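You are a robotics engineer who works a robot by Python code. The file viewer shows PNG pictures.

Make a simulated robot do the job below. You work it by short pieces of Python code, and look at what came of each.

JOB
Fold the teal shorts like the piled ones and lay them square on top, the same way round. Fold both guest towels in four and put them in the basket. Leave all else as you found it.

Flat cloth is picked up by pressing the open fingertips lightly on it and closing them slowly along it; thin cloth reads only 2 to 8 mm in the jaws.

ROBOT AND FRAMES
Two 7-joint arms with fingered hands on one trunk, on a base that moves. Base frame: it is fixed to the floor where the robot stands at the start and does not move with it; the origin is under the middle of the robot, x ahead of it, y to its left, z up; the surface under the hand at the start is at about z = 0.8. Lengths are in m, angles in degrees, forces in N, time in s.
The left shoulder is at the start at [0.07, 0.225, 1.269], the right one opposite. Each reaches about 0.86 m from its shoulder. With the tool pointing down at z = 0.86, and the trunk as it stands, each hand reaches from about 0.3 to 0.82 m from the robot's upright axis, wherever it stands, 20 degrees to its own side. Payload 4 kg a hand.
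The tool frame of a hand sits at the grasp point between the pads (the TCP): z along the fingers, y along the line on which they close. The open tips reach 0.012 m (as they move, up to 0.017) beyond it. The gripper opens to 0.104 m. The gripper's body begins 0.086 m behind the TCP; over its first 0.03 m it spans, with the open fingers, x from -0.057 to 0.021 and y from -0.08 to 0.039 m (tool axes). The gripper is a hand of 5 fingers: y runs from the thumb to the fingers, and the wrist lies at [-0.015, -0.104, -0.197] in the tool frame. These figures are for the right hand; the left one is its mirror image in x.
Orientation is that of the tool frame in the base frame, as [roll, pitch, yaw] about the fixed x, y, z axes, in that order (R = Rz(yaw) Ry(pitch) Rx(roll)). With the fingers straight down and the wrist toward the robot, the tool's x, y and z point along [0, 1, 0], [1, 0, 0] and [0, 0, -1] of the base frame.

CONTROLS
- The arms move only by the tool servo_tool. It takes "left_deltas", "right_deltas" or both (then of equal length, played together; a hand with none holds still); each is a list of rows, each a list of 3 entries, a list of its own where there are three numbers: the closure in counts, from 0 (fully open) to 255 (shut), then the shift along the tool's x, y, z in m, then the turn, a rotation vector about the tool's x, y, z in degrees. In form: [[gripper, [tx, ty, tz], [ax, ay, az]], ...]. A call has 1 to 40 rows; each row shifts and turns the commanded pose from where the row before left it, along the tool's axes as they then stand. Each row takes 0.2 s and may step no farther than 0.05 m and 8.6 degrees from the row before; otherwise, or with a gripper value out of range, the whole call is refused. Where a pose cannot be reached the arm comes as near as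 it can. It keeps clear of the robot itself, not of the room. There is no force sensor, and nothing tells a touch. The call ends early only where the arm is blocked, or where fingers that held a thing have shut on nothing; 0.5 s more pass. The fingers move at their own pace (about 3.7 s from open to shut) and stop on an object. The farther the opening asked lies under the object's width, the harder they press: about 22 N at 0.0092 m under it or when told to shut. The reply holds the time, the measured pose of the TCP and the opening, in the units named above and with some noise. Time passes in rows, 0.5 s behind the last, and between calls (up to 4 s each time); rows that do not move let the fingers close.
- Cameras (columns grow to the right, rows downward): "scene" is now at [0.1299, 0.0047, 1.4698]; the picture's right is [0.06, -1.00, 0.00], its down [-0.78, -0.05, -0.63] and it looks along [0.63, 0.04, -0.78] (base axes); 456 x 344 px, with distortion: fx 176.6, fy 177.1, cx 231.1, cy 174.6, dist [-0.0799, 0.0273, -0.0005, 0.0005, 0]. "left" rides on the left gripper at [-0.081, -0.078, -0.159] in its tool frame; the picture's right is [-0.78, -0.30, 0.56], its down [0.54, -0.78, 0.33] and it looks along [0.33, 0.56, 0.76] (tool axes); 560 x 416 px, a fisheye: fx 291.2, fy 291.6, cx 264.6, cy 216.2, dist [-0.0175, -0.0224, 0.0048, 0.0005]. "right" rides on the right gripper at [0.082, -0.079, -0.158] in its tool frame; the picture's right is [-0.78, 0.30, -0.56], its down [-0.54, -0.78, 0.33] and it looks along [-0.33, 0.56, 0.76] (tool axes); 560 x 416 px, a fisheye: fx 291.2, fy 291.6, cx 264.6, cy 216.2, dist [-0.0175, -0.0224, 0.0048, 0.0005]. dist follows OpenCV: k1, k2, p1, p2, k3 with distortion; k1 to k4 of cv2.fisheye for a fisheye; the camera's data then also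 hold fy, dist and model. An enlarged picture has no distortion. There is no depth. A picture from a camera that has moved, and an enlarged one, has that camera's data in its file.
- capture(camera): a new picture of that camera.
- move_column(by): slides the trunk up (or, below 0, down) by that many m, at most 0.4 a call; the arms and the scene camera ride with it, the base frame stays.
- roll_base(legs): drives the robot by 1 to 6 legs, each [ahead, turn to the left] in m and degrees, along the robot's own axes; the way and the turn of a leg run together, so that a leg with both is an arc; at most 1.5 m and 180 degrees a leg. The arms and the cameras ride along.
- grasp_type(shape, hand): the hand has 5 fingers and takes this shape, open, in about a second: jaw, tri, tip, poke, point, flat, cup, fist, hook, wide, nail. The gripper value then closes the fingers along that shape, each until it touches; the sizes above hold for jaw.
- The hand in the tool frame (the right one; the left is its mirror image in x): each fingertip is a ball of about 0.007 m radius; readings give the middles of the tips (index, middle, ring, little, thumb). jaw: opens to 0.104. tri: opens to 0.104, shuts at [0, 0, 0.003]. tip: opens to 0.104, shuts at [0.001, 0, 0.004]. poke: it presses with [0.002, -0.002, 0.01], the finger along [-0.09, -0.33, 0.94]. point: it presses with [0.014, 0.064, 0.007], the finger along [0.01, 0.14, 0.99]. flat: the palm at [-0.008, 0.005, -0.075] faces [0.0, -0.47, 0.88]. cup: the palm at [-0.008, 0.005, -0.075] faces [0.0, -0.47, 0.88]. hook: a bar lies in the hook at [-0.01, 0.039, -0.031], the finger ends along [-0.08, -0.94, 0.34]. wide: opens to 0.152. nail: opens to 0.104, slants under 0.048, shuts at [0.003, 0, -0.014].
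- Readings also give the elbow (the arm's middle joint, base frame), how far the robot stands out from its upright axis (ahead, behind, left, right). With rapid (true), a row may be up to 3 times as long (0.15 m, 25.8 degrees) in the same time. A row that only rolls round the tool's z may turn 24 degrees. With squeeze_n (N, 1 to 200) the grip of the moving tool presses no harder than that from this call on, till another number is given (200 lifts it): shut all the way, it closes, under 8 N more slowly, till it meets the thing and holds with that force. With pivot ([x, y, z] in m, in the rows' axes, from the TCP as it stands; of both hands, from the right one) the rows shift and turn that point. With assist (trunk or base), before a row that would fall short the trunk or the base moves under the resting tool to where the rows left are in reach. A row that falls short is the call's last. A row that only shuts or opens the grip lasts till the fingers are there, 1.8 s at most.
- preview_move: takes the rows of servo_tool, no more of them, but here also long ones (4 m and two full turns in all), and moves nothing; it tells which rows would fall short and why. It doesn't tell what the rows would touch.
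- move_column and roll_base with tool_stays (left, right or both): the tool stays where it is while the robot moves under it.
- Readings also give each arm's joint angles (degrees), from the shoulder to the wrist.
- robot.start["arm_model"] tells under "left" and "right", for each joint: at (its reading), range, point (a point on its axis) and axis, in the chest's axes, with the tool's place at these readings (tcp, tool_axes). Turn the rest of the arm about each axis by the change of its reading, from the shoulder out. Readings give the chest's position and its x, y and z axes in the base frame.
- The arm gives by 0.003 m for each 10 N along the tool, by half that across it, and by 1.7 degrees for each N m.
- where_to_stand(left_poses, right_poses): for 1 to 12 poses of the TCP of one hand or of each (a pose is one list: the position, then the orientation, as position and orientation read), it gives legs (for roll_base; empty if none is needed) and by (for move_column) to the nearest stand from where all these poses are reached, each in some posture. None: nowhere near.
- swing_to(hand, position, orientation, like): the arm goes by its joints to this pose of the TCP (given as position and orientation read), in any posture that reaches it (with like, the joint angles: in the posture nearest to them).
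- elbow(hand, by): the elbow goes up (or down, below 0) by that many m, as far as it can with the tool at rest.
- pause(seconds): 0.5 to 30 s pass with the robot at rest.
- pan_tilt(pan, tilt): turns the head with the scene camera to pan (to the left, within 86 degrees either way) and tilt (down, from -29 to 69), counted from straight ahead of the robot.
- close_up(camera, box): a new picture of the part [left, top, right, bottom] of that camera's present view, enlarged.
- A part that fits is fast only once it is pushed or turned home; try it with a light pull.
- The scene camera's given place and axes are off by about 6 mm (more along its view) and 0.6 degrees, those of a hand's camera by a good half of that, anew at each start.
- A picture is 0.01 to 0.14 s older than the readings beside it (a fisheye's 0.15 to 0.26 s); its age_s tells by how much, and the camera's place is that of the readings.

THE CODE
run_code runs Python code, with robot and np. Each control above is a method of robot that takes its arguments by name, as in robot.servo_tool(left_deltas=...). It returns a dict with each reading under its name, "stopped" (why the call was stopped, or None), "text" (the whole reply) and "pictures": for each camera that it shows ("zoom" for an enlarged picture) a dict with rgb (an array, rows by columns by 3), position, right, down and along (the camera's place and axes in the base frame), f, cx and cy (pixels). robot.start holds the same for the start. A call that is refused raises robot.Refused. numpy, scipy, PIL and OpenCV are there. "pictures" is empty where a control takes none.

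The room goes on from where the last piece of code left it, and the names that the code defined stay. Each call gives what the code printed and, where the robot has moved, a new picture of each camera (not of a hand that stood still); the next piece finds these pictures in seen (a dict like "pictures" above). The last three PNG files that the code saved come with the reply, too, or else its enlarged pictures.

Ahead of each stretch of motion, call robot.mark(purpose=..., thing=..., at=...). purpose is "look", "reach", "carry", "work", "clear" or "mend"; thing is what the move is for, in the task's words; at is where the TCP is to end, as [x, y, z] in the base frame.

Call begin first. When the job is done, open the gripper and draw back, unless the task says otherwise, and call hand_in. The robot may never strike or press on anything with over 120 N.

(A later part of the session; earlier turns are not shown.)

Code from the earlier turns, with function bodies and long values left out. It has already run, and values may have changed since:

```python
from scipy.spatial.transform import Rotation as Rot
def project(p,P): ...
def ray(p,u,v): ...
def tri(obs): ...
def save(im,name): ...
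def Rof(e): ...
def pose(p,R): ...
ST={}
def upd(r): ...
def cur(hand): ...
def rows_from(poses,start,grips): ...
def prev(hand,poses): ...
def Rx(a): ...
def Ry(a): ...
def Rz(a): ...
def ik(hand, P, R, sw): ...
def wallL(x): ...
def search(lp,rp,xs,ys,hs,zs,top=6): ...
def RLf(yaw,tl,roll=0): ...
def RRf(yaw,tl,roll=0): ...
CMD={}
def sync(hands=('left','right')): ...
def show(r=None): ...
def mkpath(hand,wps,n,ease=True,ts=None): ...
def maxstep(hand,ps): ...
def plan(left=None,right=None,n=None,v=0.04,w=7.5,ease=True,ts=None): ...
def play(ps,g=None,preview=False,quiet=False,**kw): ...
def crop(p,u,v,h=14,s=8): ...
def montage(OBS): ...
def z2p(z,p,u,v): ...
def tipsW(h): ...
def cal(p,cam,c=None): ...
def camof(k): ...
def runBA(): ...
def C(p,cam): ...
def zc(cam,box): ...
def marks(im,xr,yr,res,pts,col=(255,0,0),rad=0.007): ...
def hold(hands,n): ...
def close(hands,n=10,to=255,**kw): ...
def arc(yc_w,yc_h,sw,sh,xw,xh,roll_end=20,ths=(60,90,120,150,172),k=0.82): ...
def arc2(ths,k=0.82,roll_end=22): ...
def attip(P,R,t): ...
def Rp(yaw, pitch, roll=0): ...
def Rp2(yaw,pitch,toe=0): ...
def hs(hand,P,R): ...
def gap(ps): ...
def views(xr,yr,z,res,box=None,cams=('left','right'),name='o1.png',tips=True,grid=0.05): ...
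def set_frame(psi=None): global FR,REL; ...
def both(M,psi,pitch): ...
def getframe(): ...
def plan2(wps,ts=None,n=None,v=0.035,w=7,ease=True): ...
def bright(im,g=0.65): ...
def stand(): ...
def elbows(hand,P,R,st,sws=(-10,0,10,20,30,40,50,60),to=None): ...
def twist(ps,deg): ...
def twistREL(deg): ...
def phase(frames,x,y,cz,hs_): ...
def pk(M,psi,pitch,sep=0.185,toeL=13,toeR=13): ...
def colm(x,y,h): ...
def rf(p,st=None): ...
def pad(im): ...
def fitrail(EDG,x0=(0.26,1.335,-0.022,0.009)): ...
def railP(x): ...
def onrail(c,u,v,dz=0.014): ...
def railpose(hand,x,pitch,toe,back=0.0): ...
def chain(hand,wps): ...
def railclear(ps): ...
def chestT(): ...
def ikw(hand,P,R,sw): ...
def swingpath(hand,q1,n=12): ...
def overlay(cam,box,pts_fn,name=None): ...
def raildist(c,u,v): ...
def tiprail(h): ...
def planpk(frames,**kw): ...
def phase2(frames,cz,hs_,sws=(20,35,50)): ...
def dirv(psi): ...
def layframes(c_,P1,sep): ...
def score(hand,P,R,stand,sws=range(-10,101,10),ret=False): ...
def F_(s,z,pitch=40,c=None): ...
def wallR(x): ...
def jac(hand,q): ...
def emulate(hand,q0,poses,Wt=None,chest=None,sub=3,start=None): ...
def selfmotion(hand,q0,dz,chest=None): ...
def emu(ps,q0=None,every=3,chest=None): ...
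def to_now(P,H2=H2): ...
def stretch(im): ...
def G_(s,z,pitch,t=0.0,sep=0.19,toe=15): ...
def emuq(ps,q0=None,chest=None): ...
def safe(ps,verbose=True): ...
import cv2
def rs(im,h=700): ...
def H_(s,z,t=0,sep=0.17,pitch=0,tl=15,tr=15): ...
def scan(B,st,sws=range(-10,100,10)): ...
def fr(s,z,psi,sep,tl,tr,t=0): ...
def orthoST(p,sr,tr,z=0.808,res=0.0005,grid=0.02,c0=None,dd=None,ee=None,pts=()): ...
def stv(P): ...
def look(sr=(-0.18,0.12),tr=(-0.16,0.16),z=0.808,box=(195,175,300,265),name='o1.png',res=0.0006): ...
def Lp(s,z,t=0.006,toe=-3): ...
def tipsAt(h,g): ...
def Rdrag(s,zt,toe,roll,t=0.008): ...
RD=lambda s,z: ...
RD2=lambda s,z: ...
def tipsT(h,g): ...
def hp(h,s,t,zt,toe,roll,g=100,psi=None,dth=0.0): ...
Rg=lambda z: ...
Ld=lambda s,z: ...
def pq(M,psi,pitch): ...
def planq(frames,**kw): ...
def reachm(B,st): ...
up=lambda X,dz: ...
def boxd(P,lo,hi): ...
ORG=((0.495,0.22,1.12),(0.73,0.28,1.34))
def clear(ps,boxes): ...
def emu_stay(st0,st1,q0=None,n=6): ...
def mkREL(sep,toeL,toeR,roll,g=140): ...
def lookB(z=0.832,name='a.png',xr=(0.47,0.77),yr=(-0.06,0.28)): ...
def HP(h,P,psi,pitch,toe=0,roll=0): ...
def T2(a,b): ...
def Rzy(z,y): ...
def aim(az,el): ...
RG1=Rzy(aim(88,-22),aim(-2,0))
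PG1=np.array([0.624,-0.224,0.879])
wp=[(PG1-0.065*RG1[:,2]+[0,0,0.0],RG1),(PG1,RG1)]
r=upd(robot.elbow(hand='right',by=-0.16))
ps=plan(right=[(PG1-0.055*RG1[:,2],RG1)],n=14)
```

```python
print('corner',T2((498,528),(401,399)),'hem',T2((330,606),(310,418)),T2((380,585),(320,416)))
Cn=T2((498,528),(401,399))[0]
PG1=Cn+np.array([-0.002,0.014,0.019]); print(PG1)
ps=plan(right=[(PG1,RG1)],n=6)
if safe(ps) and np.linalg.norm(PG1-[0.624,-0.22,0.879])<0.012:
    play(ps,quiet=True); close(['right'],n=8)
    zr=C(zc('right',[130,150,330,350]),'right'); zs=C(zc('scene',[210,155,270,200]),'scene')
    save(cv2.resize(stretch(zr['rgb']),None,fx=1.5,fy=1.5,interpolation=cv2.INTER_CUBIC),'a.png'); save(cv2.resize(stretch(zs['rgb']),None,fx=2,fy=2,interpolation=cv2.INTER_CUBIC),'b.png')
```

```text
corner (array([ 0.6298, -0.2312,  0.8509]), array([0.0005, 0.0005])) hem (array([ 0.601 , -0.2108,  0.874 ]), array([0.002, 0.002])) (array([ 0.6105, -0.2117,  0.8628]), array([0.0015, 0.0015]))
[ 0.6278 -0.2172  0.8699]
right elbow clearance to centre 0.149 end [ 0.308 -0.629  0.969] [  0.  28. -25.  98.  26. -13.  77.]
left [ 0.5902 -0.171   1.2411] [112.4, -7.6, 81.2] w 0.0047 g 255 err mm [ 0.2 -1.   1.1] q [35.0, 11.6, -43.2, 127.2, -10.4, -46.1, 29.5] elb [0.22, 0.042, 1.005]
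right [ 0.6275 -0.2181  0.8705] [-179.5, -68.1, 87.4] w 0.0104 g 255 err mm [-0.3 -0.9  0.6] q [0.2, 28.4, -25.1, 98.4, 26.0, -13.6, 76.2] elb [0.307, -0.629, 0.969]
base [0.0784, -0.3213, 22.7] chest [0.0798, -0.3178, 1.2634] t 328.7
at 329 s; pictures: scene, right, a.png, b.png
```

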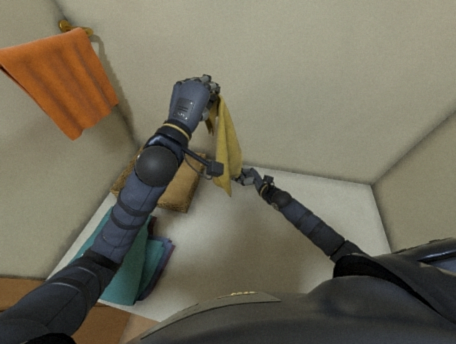

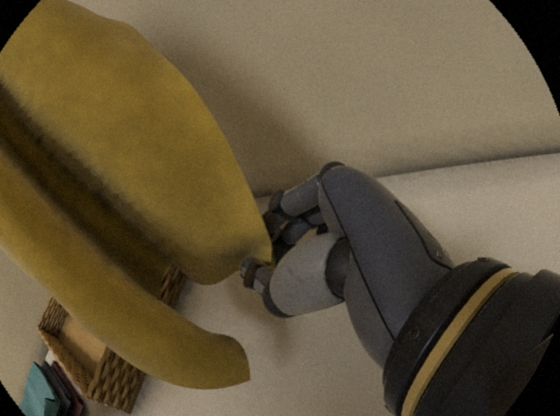

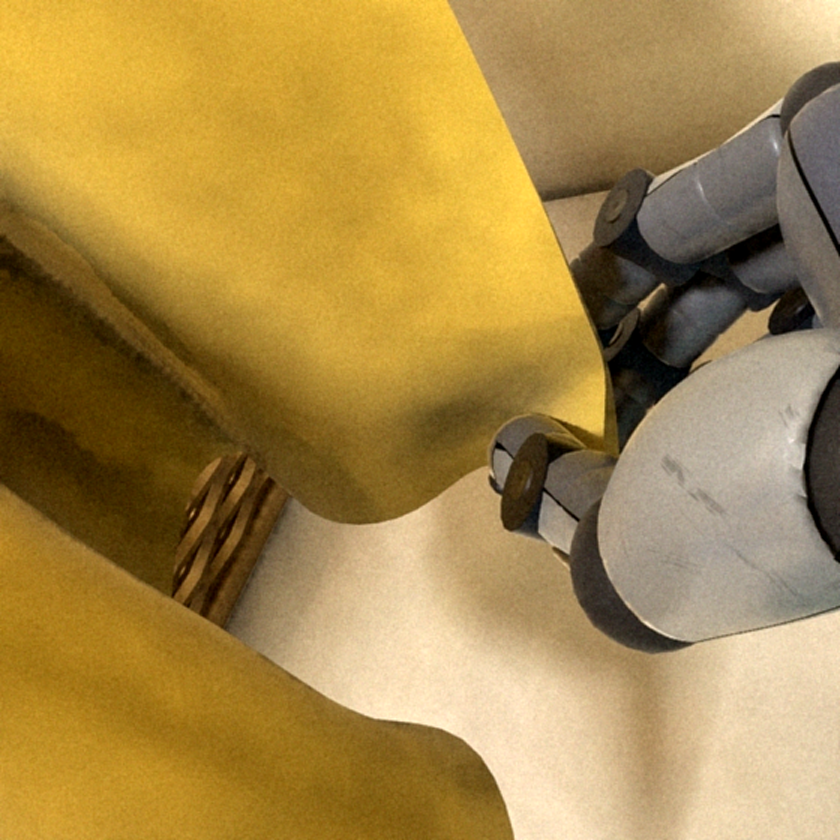

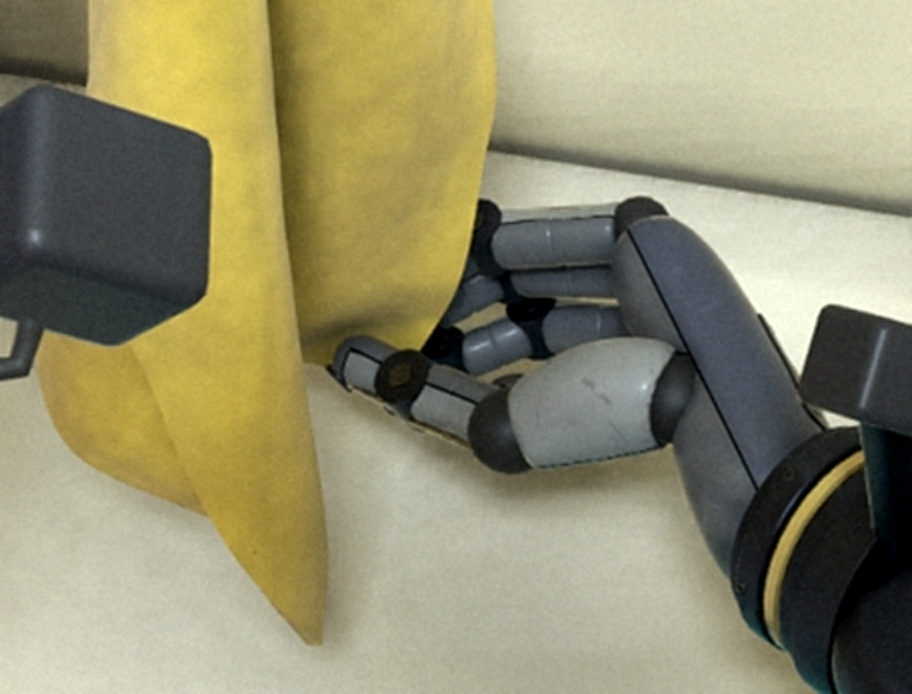

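```python
def ride(dz):
    s=stand(); ch=(np.array([s[0],s[1],s[3]+dz]),Rz(np.radians(s[2]))); return ch
CMD0=dict(CMD); dz=0.16
for h in CMD: CMD[h]=(CMD[h][0]+[0,0,dz],CMD[h][1])
RH=HP('right',(0.615,-0.30,1.29),68,52)
LH=HP('left',(0.53,-0.10,1.07),-8,60,0,0)
ps=plan(left=[HP('left',(0.56,-0.105,1.26),-8,66,4),LH],right=[(np.array([0.63,-0.29,1.13]),Rot.from_matrix([CMD['right'][1],RH[1]]).mean().as_matrix()),RH],v=0.033)
print(len(ps['left']),gap(ps).min(),max(np.linalg.norm(a[0]-b[0]) for a,b in zip(ps['left'],ps['right'])))
emu(ps,chest=ride(dz)); print(clear(ps,[ORG])['left'].min())
for h,(Q,E) in emuq(ps,chest=ride(dz)).items(): print(h,Q[::3].round(0))
CMD.update(CMD0)
```

```text
15 0.176 0.3600136796077182
left end q [ -9.  12. -24. 103. -25.   9.  32.] elbow end [ 0.002 -0.039  1.101] y range -0.039 0.066 zmin 1.101 limit margin 16.0
right end q [ 18.  78. -31. 125.  11.   5.  62.] elbow end [ 0.392 -0.778  1.353] y range -0.778 -0.639 zmin 1.135 limit margin 19.0
0.252
left [[ 33.  14. -42. 128. -11. -43.  30.]
 [ 23.  20. -39. 128. -12. -32.  33.]
 [ 10.  23. -34. 123. -17. -18.  36.]
 [ -1.  19. -30. 116. -22.  -6.  35.]
 [ -8.  14. -26. 108. -24.   4.  34.]]
right [[  0.  31. -26.  99.  26. -12.  75.]
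 [ -0.  42. -27. 105.  24.  -6.  71.]
 [  0.  53. -26. 111.  19.   1.  66.]
 [  4.  64. -26. 118.  15.   3.  63.]
 [ 11.  73. -28. 123.  13.   4.  61.]]
at 329 s; pictures: none, as the robot has not moved
```

```python
CMD0=dict(CMD)
for h in CMD: CMD[h]=(CMD[h][0]+[0,0,dz],CMD[h][1])
def Raer(az,el,roll):  # roll 0: back of the hand up; 90: index up (right hand)
    z=aim(az,el); y=aim(az,el+90); R=Rzy(z,y); return R@Rz(np.radians(roll))
print(np.round(Raer(88,-22,90),2),np.round(Raer(88,-22,-90),2),np.round(RG1,2))
for az in (60,80):
  for el in (-35,-15,5):
    for roll in (90,50,10):
        p=plan(right=[(np.array([0.62,-0.26,1.27]),Raer(az,el,roll))],n=10)
        Q,E=emuq(p,chest=ride(dz))['right']; print(az,el,roll,Q[-1].round(0),E[-1].round(3),E[:,1].min().round(3))
CMD.update(CMD0)
```

```text
[[ 0.01  1.    0.03]
 [ 0.37 -0.03  0.93]
 [ 0.93  0.   -0.37]] [[-0.01 -1.    0.03]
 [-0.37  0.03  0.93]
 [-0.93  0.   -0.37]] [[ 0.01  1.    0.03]
 [ 0.37 -0.03  0.93]
 [ 0.93  0.   -0.37]]
60 -35 90 [ 14.   5. -14. 139. -12. -92.  83.] [ 0.334 -0.481  1.11 ] -0.623
60 -35 50 [  5.  27. -14. 138.   1. -56.  67.] [ 0.33  -0.617  1.131] -0.627
60 -35 10 [  8.  55. -21. 130.   8. -19.  55.] [ 0.376 -0.725  1.232] -0.725
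60 -15 90 [ -2.  -3.  -7. 139.  -9. -59.  84.] [ 0.229 -0.476  1.094] -0.624
60 -15 50 [ -8.  13.  -7. 132.  -4. -22.  64.] [ 0.236 -0.577  1.103] -0.626
60 -15 10 [ -4.  34. -11. 121.  -5.   7.  51.] [ 0.301 -0.668  1.148] -0.668
60 5 90 [-12. -11.  -2. 132.   2. -26.  80.] [ 0.165 -0.46   1.102] -0.625
60 5 50 [-11.   4.  -4. 119.   2.   9.  60.] [ 0.2   -0.532  1.096] -0.625
60 5 10 [ -4.  18.  -7. 108.  -7.  34.  45.] [ 0.266 -0.59   1.108] -0.626
80 -35 90 [ 17.  31. -12. 136.  24. -78.  88.] [ 0.389 -0.612  1.156] -0.63
80 -35 50 [ 11.  54. -19. 130.  28. -30.  69.] [ 0.385 -0.72   1.233] -0.72
80 -35 10 [ 36.  70. -52. 117.  12.  12.  66.] [ 0.427 -0.748  1.329] -0.748
80 -15 90 [  2.  27.  -5. 134.  24. -50.  90.] [ 0.315 -0.625  1.13 ] -0.635
80 -15 50 [ -1.  42. -13. 124.  20.  -7.  71.] [ 0.328 -0.694  1.176] -0.694
80 -15 10 [ 10.  52. -25. 109.   6.  28.  60.] [ 0.379 -0.712  1.219] -0.712
80 5 90 [ -7.  21.  -4. 127.  29. -23.  88.] [ 0.262 -0.615  1.116] -0.64
80 5 50 [ -4.  30. -13. 113.  19.  17.  70.] [ 0.295 -0.648  1.136] -0.649
80 5 10 [  7.  34. -18.  98.   3.  47.  56.] [ 0.346 -0.644  1.15 ] -0.649
at 329 s; pictures: none, as the robot has not moved
```

```python
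RH=(np.array([0.62,-0.265,1.28]),Raer(70,-22,35))
robot.mark(purpose='mend',thing='yellow guest towel: hang it from the corner',at=RH[0].round(3).tolist())
r=upd(robot.move_column(by=0.16)); sync(); print(r['stopped'])
LH=HP('left',(0.52,-0.08,1.07),-12,45,0,0)
ps=plan(left=[HP('left',(0.56,-0.095,1.26),-9,60,4),LH],right=[(np.array([0.63,-0.27,1.14]),Rot.from_matrix([CMD['right'][1],RH[1]]).mean().as_matrix()),RH],n=16)
print(gap(ps).min(),max(np.linalg.norm(a[0]-b[0]) for a,b in zip(ps['left'],ps['right'])))
if safe(ps):
    play(ps,g={'left':np.interp(np.arange(1,17),[0,9,16],[255,255,160])})
    s_=zc('scene',[170,90,320,260]); save(rs(stretch(s_['rgb']),900),'c.png')
```

```text
None
0.17 0.3601211514257841
left elbow clearance to centre 0.266 end [0.02  0.078 1.136] [  2.  32. -38. 112. -10. -14.  36.]
right elbow clearance to centre 0.137 end [ 0.328 -0.695  1.175] [ -2.  42. -11. 129.   9. -13.  66.]
left [ 0.5204 -0.0803  1.0704] [134.6, 0.2, 77.6] w 0.0386 g 160 err mm [ 0.4 -0.3  0.4] q [2.0, 31.3, -36.9, 112.0, -7.0, -13.0, 33.4] elb [0.019, 0.075, 1.135]
right [ 0.6187 -0.2642  1.2805] [115.9, -32.0, 145.4] w 0.0053 g 255 err mm [-1.3  0.8  0.5] q [-1.9, 41.1, -10.7, 128.7, 10.8, -13.0, 63.0] elb [0.324, -0.691, 1.171]
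base [0.0784, -0.3213, 22.7] chest [0.0796, -0.3176, 1.4226] t 335.2
at 335 s; pictures: scene, right, left, c.png
```

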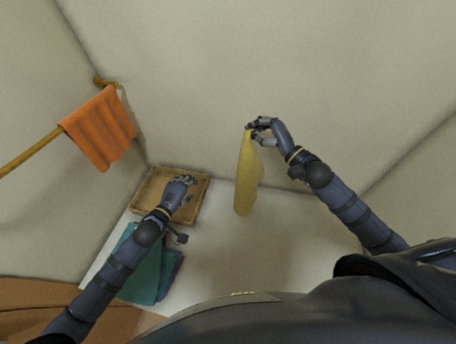

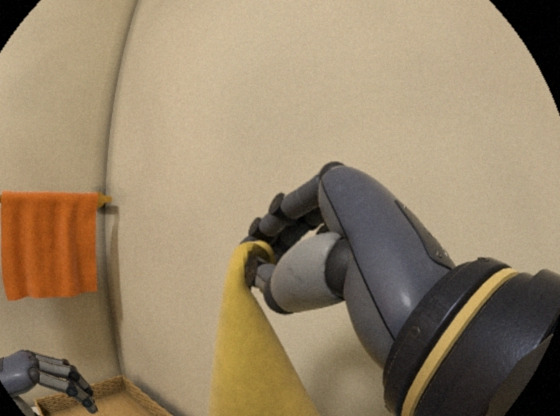

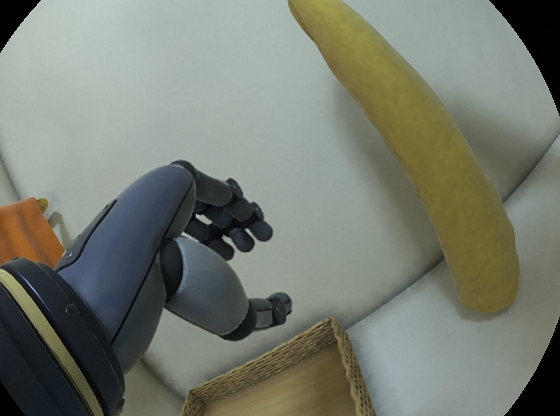

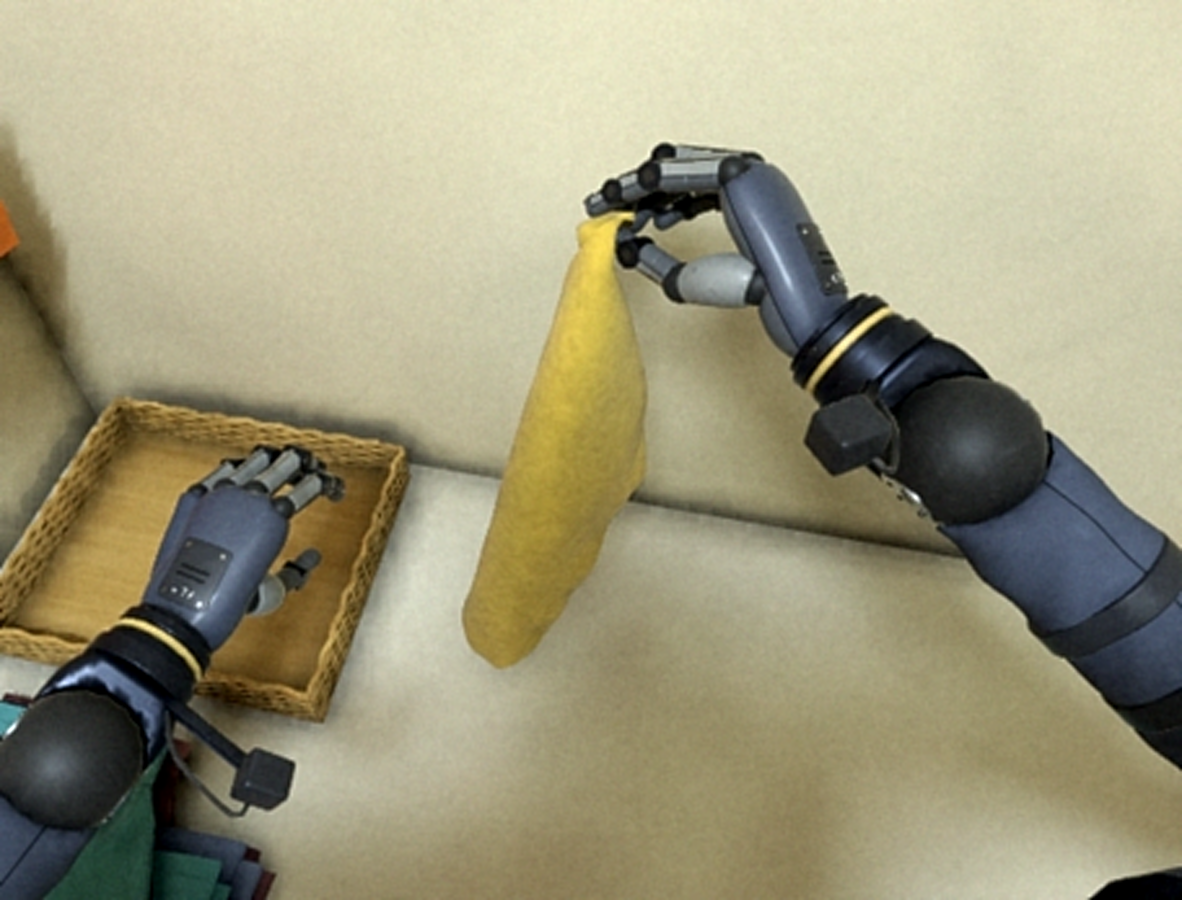

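```python
zs=C(zc('scene',[205,110,295,230]),'scene'); zl=C(zc('left',[270,0,550,330]),'left'); zr=C(zc('right',[150,220,350,415]),'right')
save(rs(stretch(zs['rgb']),900),'a.png'); save(np.hstack([rs(stretch(zl['rgb']),800),rs(stretch(zr['rgb']),800)]),'b.png')
```

```text
at 340 s; pictures: a.png, b.png
```

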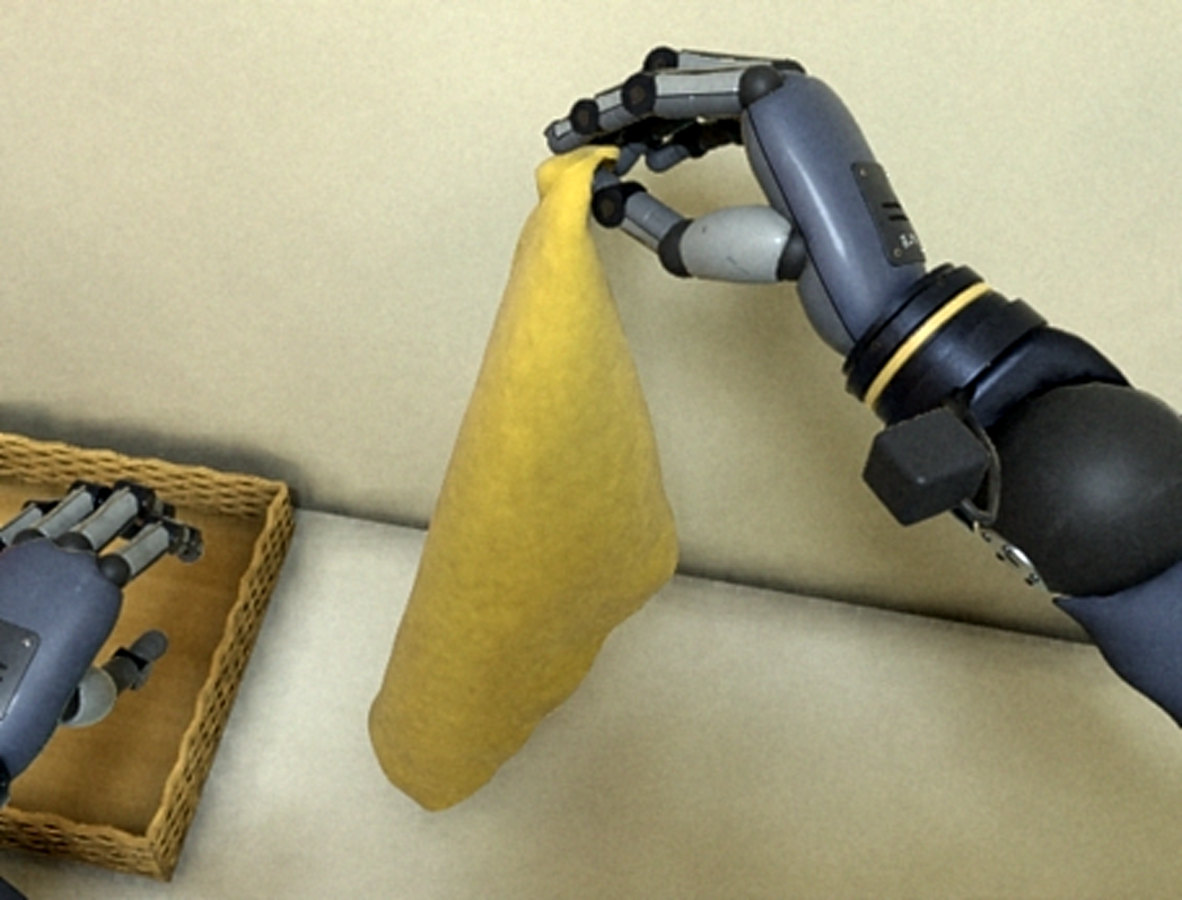

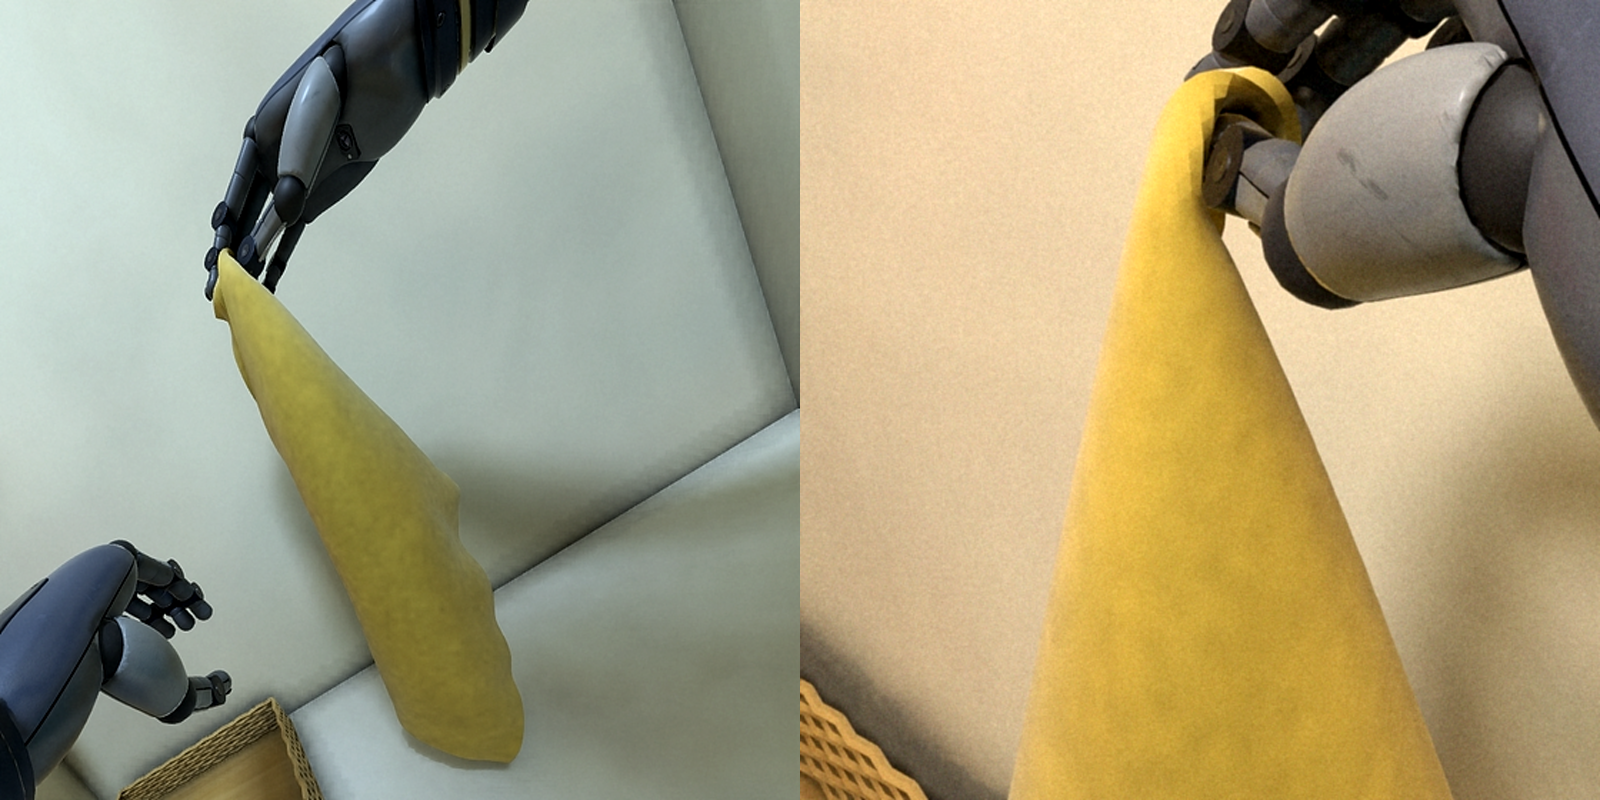

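```python
ks=zs['rgb'].shape[0]/900; kl=zl['rgb'].shape[0]/800
def T3(a,b): 
    X,r=tri([(zl,a[0]*kl,a[1]*kl),(zs,b[0]*ks,b[1]*ks)]); return X.round(4),r,np.linalg.norm(X-cur('right')[0]).round(3)
print(T3((458,488),(678,560)),T3((459,530),(672,578)))
print(T3((511,762),(437,810)),T3((410,738),(370,725)))
zs2=C(zc('scene',[230,160,280,205]),'scene'); zl2=C(zc('left',[440,110,540,260]),'left')
save(rs(stretch(zs2['rgb']),700),'a.png'); save(rs(stretch(zl2['rgb']),800),'b.png')
```

```text
(array([ 0.6172, -0.3398,  1.0249]), array([0.0014, 0.0014]), np.float64(0.267)) (array([ 0.6385, -0.3402,  0.9781]), array([0.0003, 0.0003]), np.float64(0.312))
(array([ 0.5329, -0.2162,  0.8401]), array([0.0025, 0.0025]), np.float64(0.451)) (array([ 0.5664, -0.1675,  0.8717]), array([0.0006, 0.0006]), np.float64(0.423))
at 344 s; pictures: a.png, b.png
```

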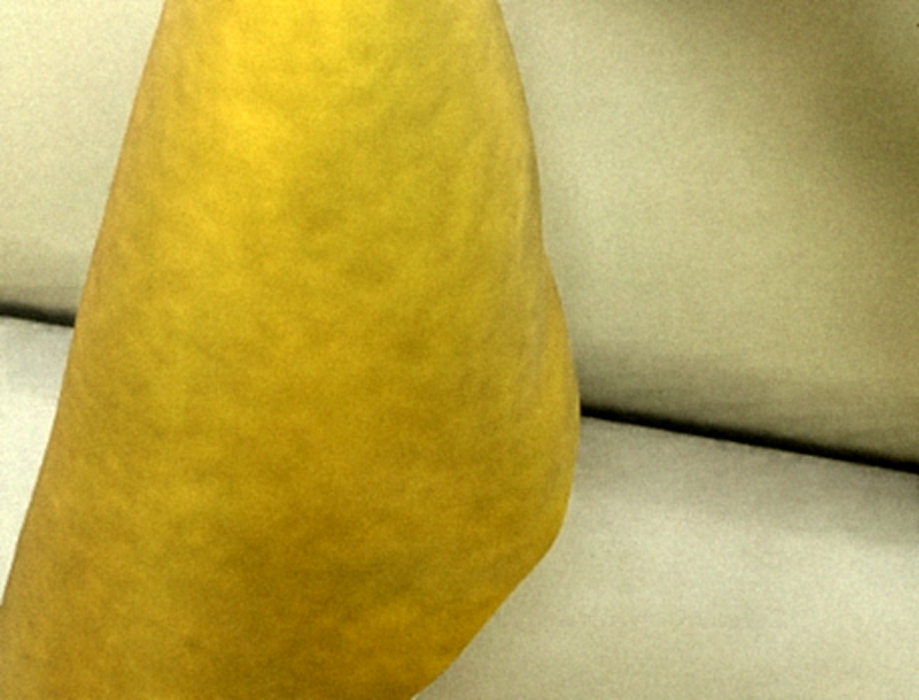

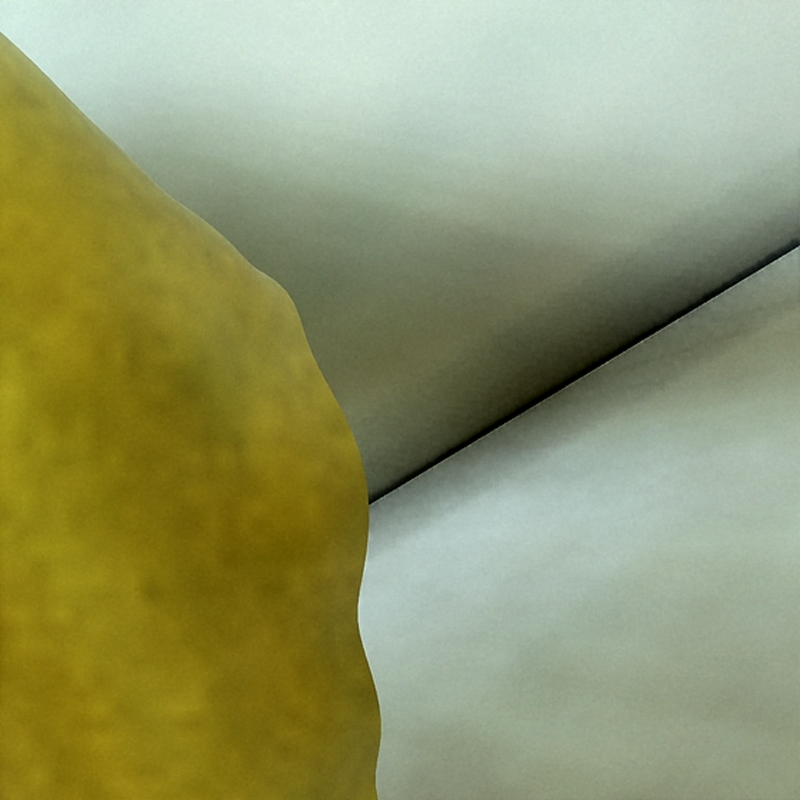

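```python
LP=(np.array([0.645,-0.115,1.055]),Raer(-80,-12,-80))
print(np.round(LP[1],2))
ps=plan(left=[LP]); print(len(ps['left']),gap(ps).min(),clear(ps,[ORG])['left'].min())
if safe(ps):
    robot.mark(purpose='mend',thing='yellow guest towel: take the second corner',at=[0.65,-0.2,1.05])
    play(ps,g={'left':np.interp(np.arange(len(ps['left'])),[0,4],[160,140])})
    zl=C(zc('left',[230,60,500,330]),'left'); save(rs(stretch(zl['rgb']),840),'a.png')
```

```text
[[ 0.14  0.98  0.17]
 [ 0.23  0.14 -0.96]
 [-0.96  0.17 -0.21]]
14 0.215 0.117
left elbow clearance to centre 0.193 end [0.272 0.106 1.257] [  60.   19. -107.   50.   38.   43.  109.]
left [ 0.6456 -0.1164  1.056 ] [139.5, 74.5, 58.0] w 0.0471 g 140 err mm [ 0.6 -1.4  1. ] q [58.7, 19.1, -104.3, 48.8, 34.7, 43.8, 110.1] elb [0.271, 0.103, 1.254]
right [ 0.619  -0.2644  1.2809] [116.0, -32.1, 145.3] w 0.005 g 255 err mm [-1.   0.6  0.9] q [-1.9, 41.1, -10.7, 128.6, 10.8, -13.0, 63.0] elb [0.324, -0.691, 1.172]
base [0.0784, -0.3213, 22.7] chest [0.0798, -0.3178, 1.4235] t 351.5
at 352 s; pictures: scene, left, a.png
```

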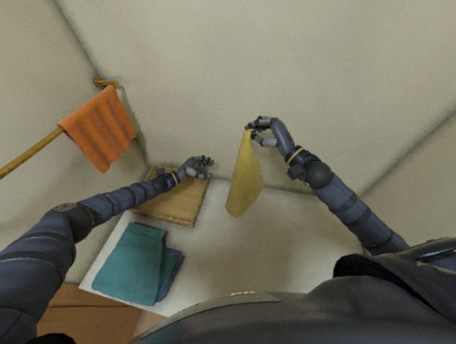

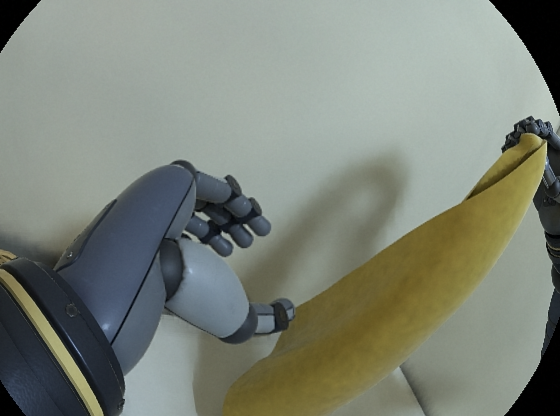

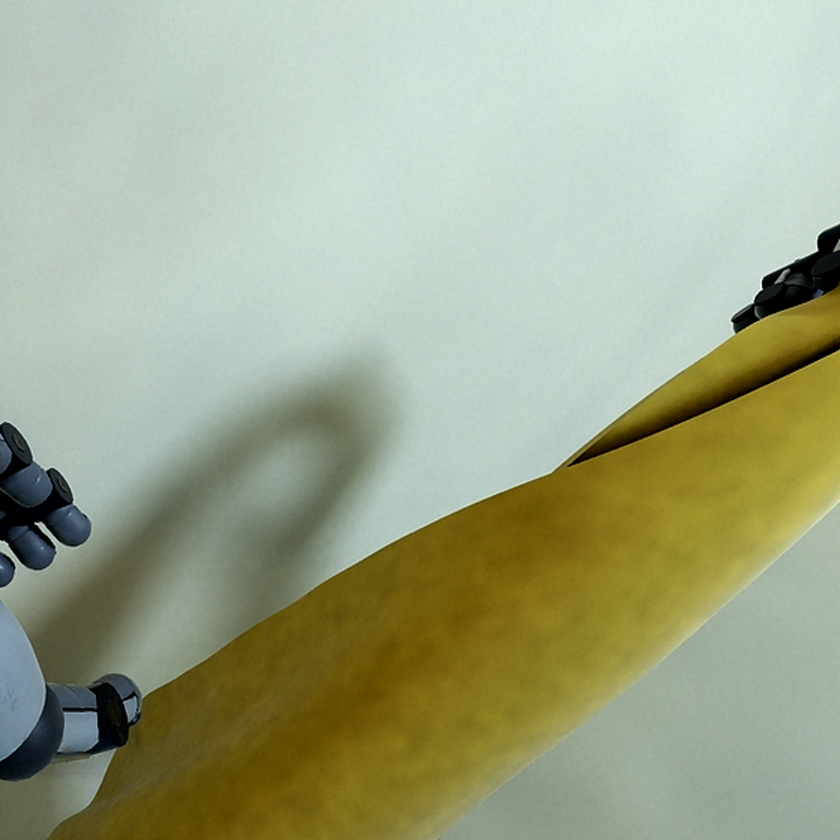

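```python
Rn=CMD['right'][1]
for ang in (55,70,85):
  for P in ((0.54,-0.24,1.28),(0.50,-0.22,1.28)):
    p=plan(right=[(np.array(P),Rz(np.radians(ang))@Rn)],n=14)
    Q,E=emuq(p)['right']; W=p['right'][-1][0]+p['right'][-1][1]@np.array([-0.015,-0.104,-0.197]); print(ang,P,Q[-1].round(0),E[-1].round(3),E[:,1].min().round(3),'wrist',W.round(3),gap(p).min())
```

```text
55 (0.54, -0.24, 1.28) [ 48.  62. -64. 103.  -1.  46. 103.] [ 0.463 -0.706  1.314] -0.745 wrist [ 0.626 -0.446  1.267] 0.231
55 (0.5, -0.22, 1.28) [ 47.  62. -66. 111.   1.  38.  99.] [ 0.462 -0.707  1.311] -0.744 wrist [ 0.586 -0.426  1.267] 0.211
70 (0.54, -0.24, 1.28) [ 55.  54. -68.  90.  -6.  64. 110.] [ 0.494 -0.664  1.31 ] -0.745 wrist [ 0.676 -0.416  1.267] 0.224
70 (0.5, -0.22, 1.28) [ 55.  54. -71.  99.  -6.  56. 108.] [ 0.491 -0.668  1.309] -0.744 wrist [ 0.636 -0.396  1.267] 0.203
85 (0.54, -0.24, 1.28) [ 61.  44. -71.  77.  -9.  82. 115.] [ 0.52  -0.611  1.309] -0.744 wrist [ 0.717 -0.375  1.267] 0.217
85 (0.5, -0.22, 1.28) [ 60.  45. -73.  86.  -9.  74. 113.] [ 0.516 -0.618  1.307] -0.744 wrist [ 0.677 -0.355  1.267] 0.198
at 352 s; pictures: none, as the robot has not moved
```

```python
wr=[(np.array([0.56,-0.215,1.285]),Rz(np.radians(28))@Rn),(np.array([0.52,-0.225,1.29]),Rz(np.radians(80))@Rn)]
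LP=(np.array([0.60,-0.05,1.06]),Raer(-100,-12,-80))
ps=plan(left=[(np.array([0.62,-0.065,1.06]),Raer(-88,-12,-80)),LP],right=wr,n=16,ts=[0.4,1]); print(gap(ps).min(),clear(ps,[ORG])['left'].min())
if safe(ps):
    play(ps)
    r=upd(robot.pause(seconds=0.5)) if False else None
```

```text
0.241 0.029
left elbow clearance to centre 0.241 end [0.3   0.057 1.248] [  59.    9. -116.   13.   25.   83.  129.]
right elbow clearance to centre 0.112 end [ 0.519 -0.632  1.33 ] [ 65.  49. -79.  87.  -3.  71. 110.]
left [ 0.6005 -0.0519  1.0622] [140.2, 74.4, 39.9] w 0.0471 g 140 err mm [ 0.5 -1.9  2.2] q [58.4, 7.9, -113.8, 9.4, 23.2, 83.6, 129.6] elb [0.302, 0.048, 1.244]
right [ 0.5195 -0.2244  1.2897] [116.4, -32.0, -134.4] w 0.0041 g 255 err mm [-0.5  0.6 -0.3] q [65.8, 48.4, -79.8, 86.7, -2.8, 71.2, 109.7] elb [0.519, -0.631, 1.331]
base [0.0784, -0.3213, 22.7] chest [0.0801, -0.3176, 1.4235] t 355.7
at 356 s; pictures: scene, right, left
```

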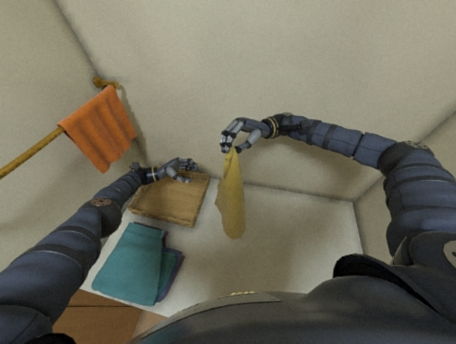

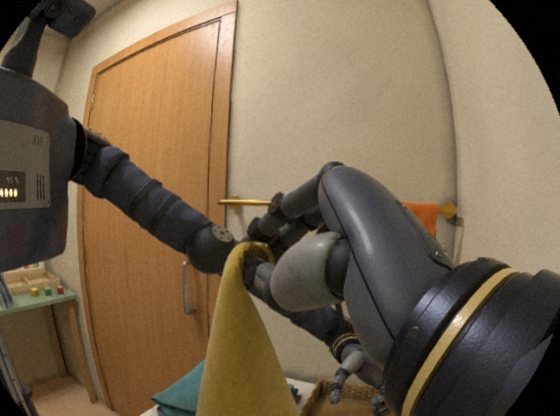

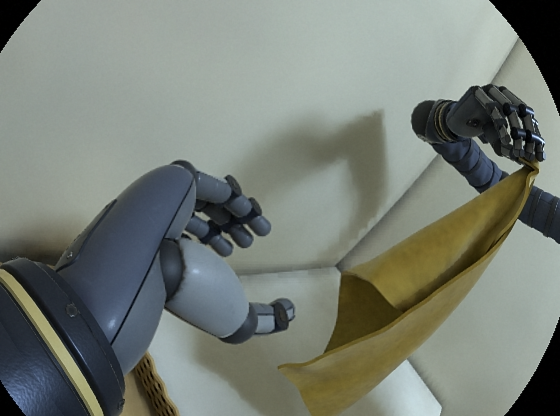

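```python
zl=C(zc('left',[265,170,510,415]),'left'); zs=C(zc('scene',[195,150,275,245]),'scene')
print(zl['rgb'].shape,zs['rgb'].shape)
save(cv2.resize(stretch(zl['rgb']),None,fx=1.5,fy=1.5,interpolation=cv2.INTER_CUBIC),'a.png'); save(cv2.resize(stretch(zs['rgb']),None,fx=2,fy=2,interpolation=cv2.INTER_CUBIC),'b.png')
```

```text
(560, 560, 3) (347, 456, 3)
at 359 s; pictures: a.png, b.png
```

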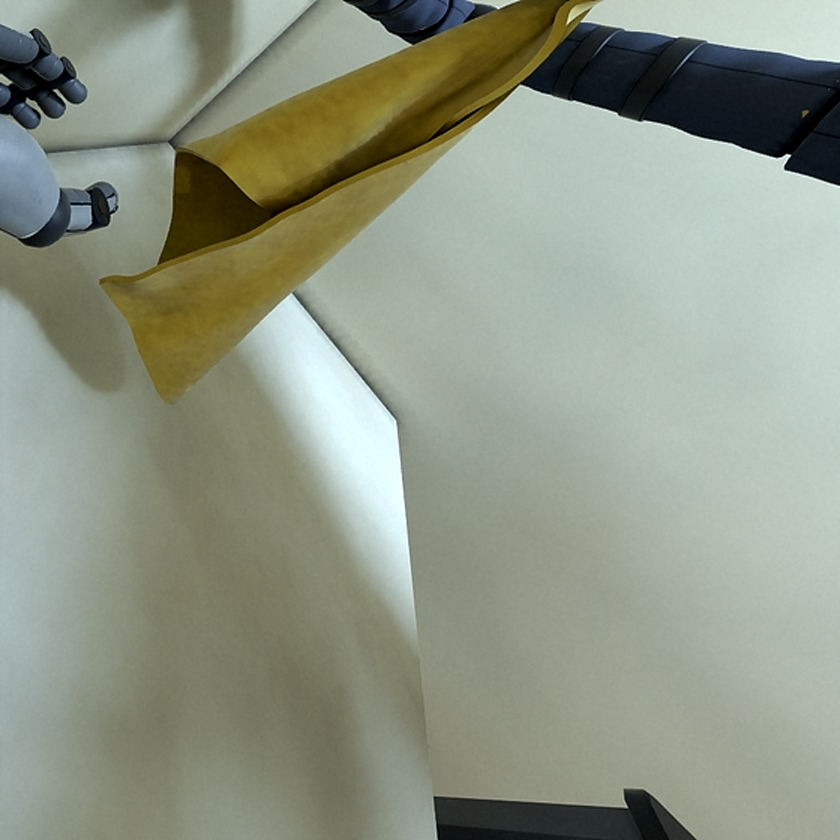

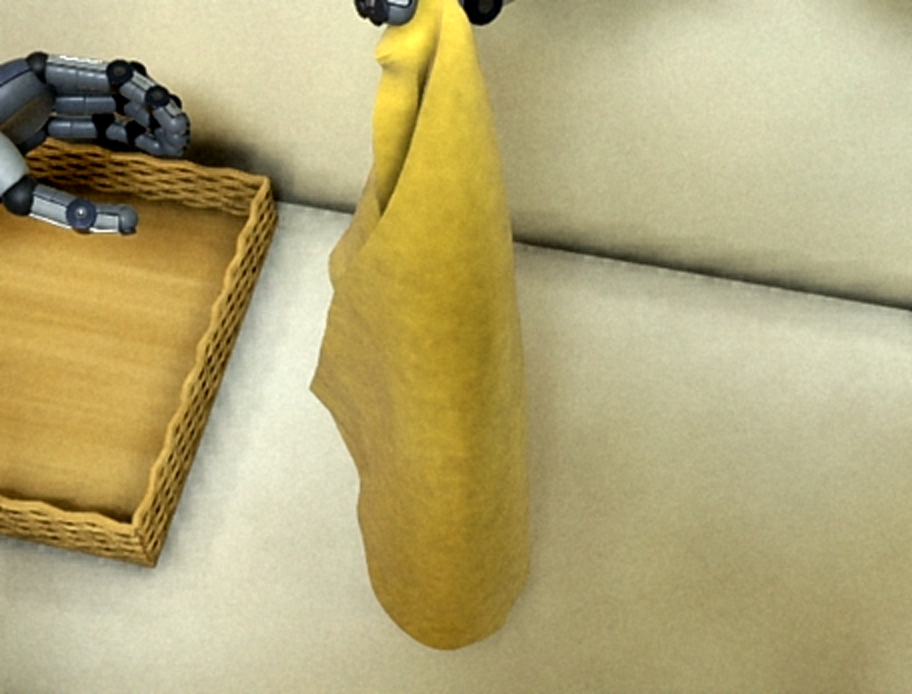

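```python
def T4(a,b): 
    X,r=tri([(zl,a[0]/1.5,a[1]/1.5),(zs,b[0]/2,b[1]/2)]); return X.round(4),r,np.linalg.norm(X-cur('right')[0]).round(3)
print(T4((100,282),(310,387)))
im=cv2.resize(stretch(zl['rgb']),None,fx=1.5,fy=1.5,interpolation=cv2.INTER_CUBIC)
pts=[(330,415),(345,445),(360,475),(360,520),(318,360),(327,325),(335,290)]
for i,(u,v) in enumerate(pts):
    dv=ray(zs,u/2,v/2); o=np.array(zs['position']); L=np.array([o+t*dv for t in np.linspace(0.65,0.95,31)]); uv=project(zl,L)*1.5
    for j,(x,y) in enumerate(uv): cv2.circle(im,(int(x),int(y)),1 if j%5 else 3,(255,0,0),-1)
    cv2.putText(im,str(i),(int(uv[20][0])-14,int(uv[20][1])),0,0.5,(0,0,255),1); print(i,L[10].round(3),L[15].round(3),L[20].round(3))
save(cv2.resize(im[150:450,0:330],None,fx=3,fy=3),'a.png')
```

```text
(array([ 0.5467, -0.1509,  0.9382]), array([0.0001, 0.0001]), np.float64(0.36))
0 [ 0.521 -0.17   0.957] [ 0.543 -0.162  0.913] [ 0.565 -0.154  0.868]
1 [ 0.508 -0.181  0.949] [ 0.529 -0.174  0.904] [ 0.55  -0.167  0.859]
2 [ 0.495 -0.193  0.941] [ 0.515 -0.186  0.896] [ 0.535 -0.18   0.85 ]
3 [ 0.473 -0.197  0.931] [ 0.491 -0.191  0.885] [ 0.51  -0.185  0.839]
4 [ 0.547 -0.158  0.972] [ 0.57  -0.15   0.929] [ 0.594 -0.141  0.886]
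5 [ 0.565 -0.16   0.982] [ 0.59  -0.151  0.94 ] [ 0.615 -0.143  0.897]
6 [ 0.583 -0.161  0.993] [ 0.609 -0.153  0.951] [ 0.635 -0.144  0.909]
at 359 s; pictures: a.png
```

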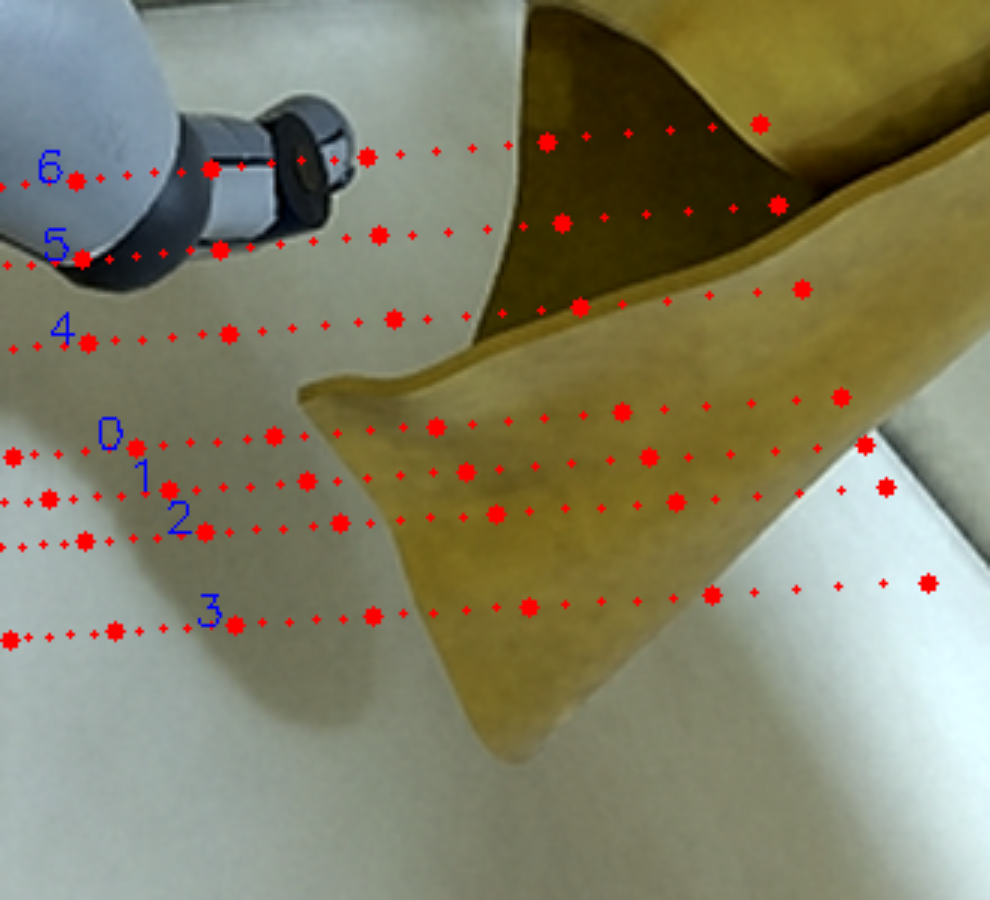

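```python
dR=np.array([-0.02,0.0,0.11]); C3=np.array([0.5467,-0.1509,0.9382])+dR
RG2=Raer(-122,-22,-85); print(RG2.round(2))
ps=plan(left=[(C3-0.045*RG2[:,2]+[0,0,0.012],RG2)],right=[(CMD['right'][0]+dR,CMD['right'][1])],n=12); print(gap(ps).min(),clear(ps,[ORG])['left'].min())
if safe(ps):
    play(ps,g={'left':np.interp(np.arange(12),[0,4],[140,150])})
```

```text
[[ 0.27  0.83 -0.49]
 [ 0.27 -0.56 -0.79]
 [-0.92  0.08 -0.37]]
0.26 0.029
left elbow clearance to centre 0.258 end [0.313 0.095 1.313] [  72.   14. -124.   41.   12.   74.  127.]
right elbow clearance to centre 0.191 end [ 0.521 -0.65   1.374] [ 75.  53. -77.  98.   0.  63. 121.]
left [ 0.5501 -0.1177  1.0791] [166.7, 67.3, 44.1] w 0.0435 g 150 err mm [ 1.3 -2.2  2. ] q [72.3, 14.5, -123.5, 41.6, 12.6, 73.4, 126.6] elb [0.313, 0.096, 1.315]
right [ 0.4996 -0.2248  1.4004] [116.5, -32.1, -134.7] w 0.0041 g 255 err mm [-0.4  0.2  0.4] q [75.3, 52.9, -76.0, 97.5, -0.2, 63.5, 121.7] elb [0.521, -0.649, 1.373]
base [0.0784, -0.3213, 22.7] chest [0.08, -0.3179, 1.4233] t 361.6
at 362 s; pictures: scene, right, left
```

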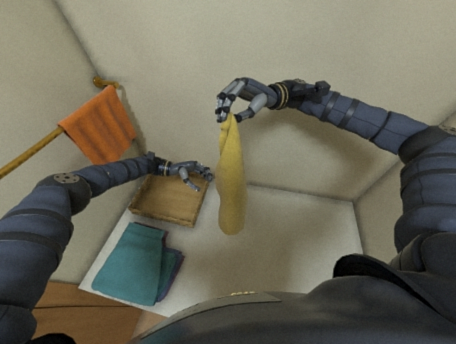

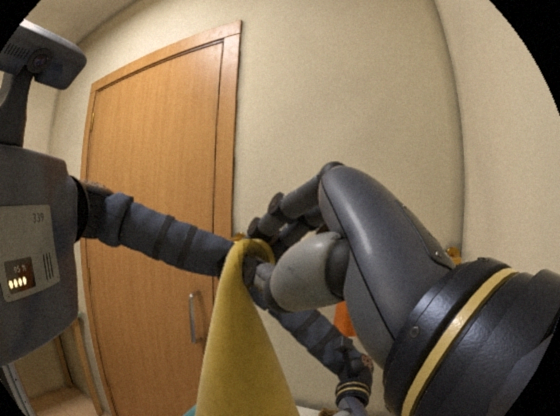

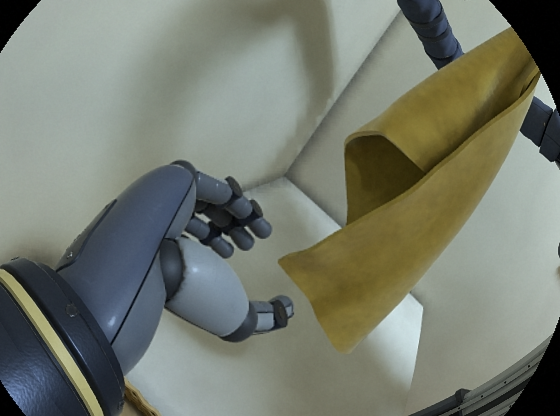

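```python
zl=C(zc('left',[220,170,420,370]),'left'); u,v=project(C(robot.capture(camera='scene')['pictures']['scene'],'scene'),C3[None])[0]; zs=C(zc('scene',[int(u)-30,int(v)-22,int(u)+30,int(v)+22]),'scene')
im=stretch(zl['rgb']).copy(); im2=stretch(zs['rgb']).copy()
u,v=project(zl,C3[None])[0]; cv2.circle(im,(int(u),int(v)),4,(255,0,0),1); u,v=project(zs,C3[None])[0]; cv2.circle(im2,(int(u),int(v)),3,(255,0,0),1)
save(cv2.resize(im,None,fx=1.5,fy=1.5,interpolation=cv2.INTER_CUBIC),'a.png'); save(cv2.resize(im2,None,fx=2,fy=2,interpolation=cv2.INTER_CUBIC),'b.png')
```

```text
at 363 s; pictures: a.png, b.png
```

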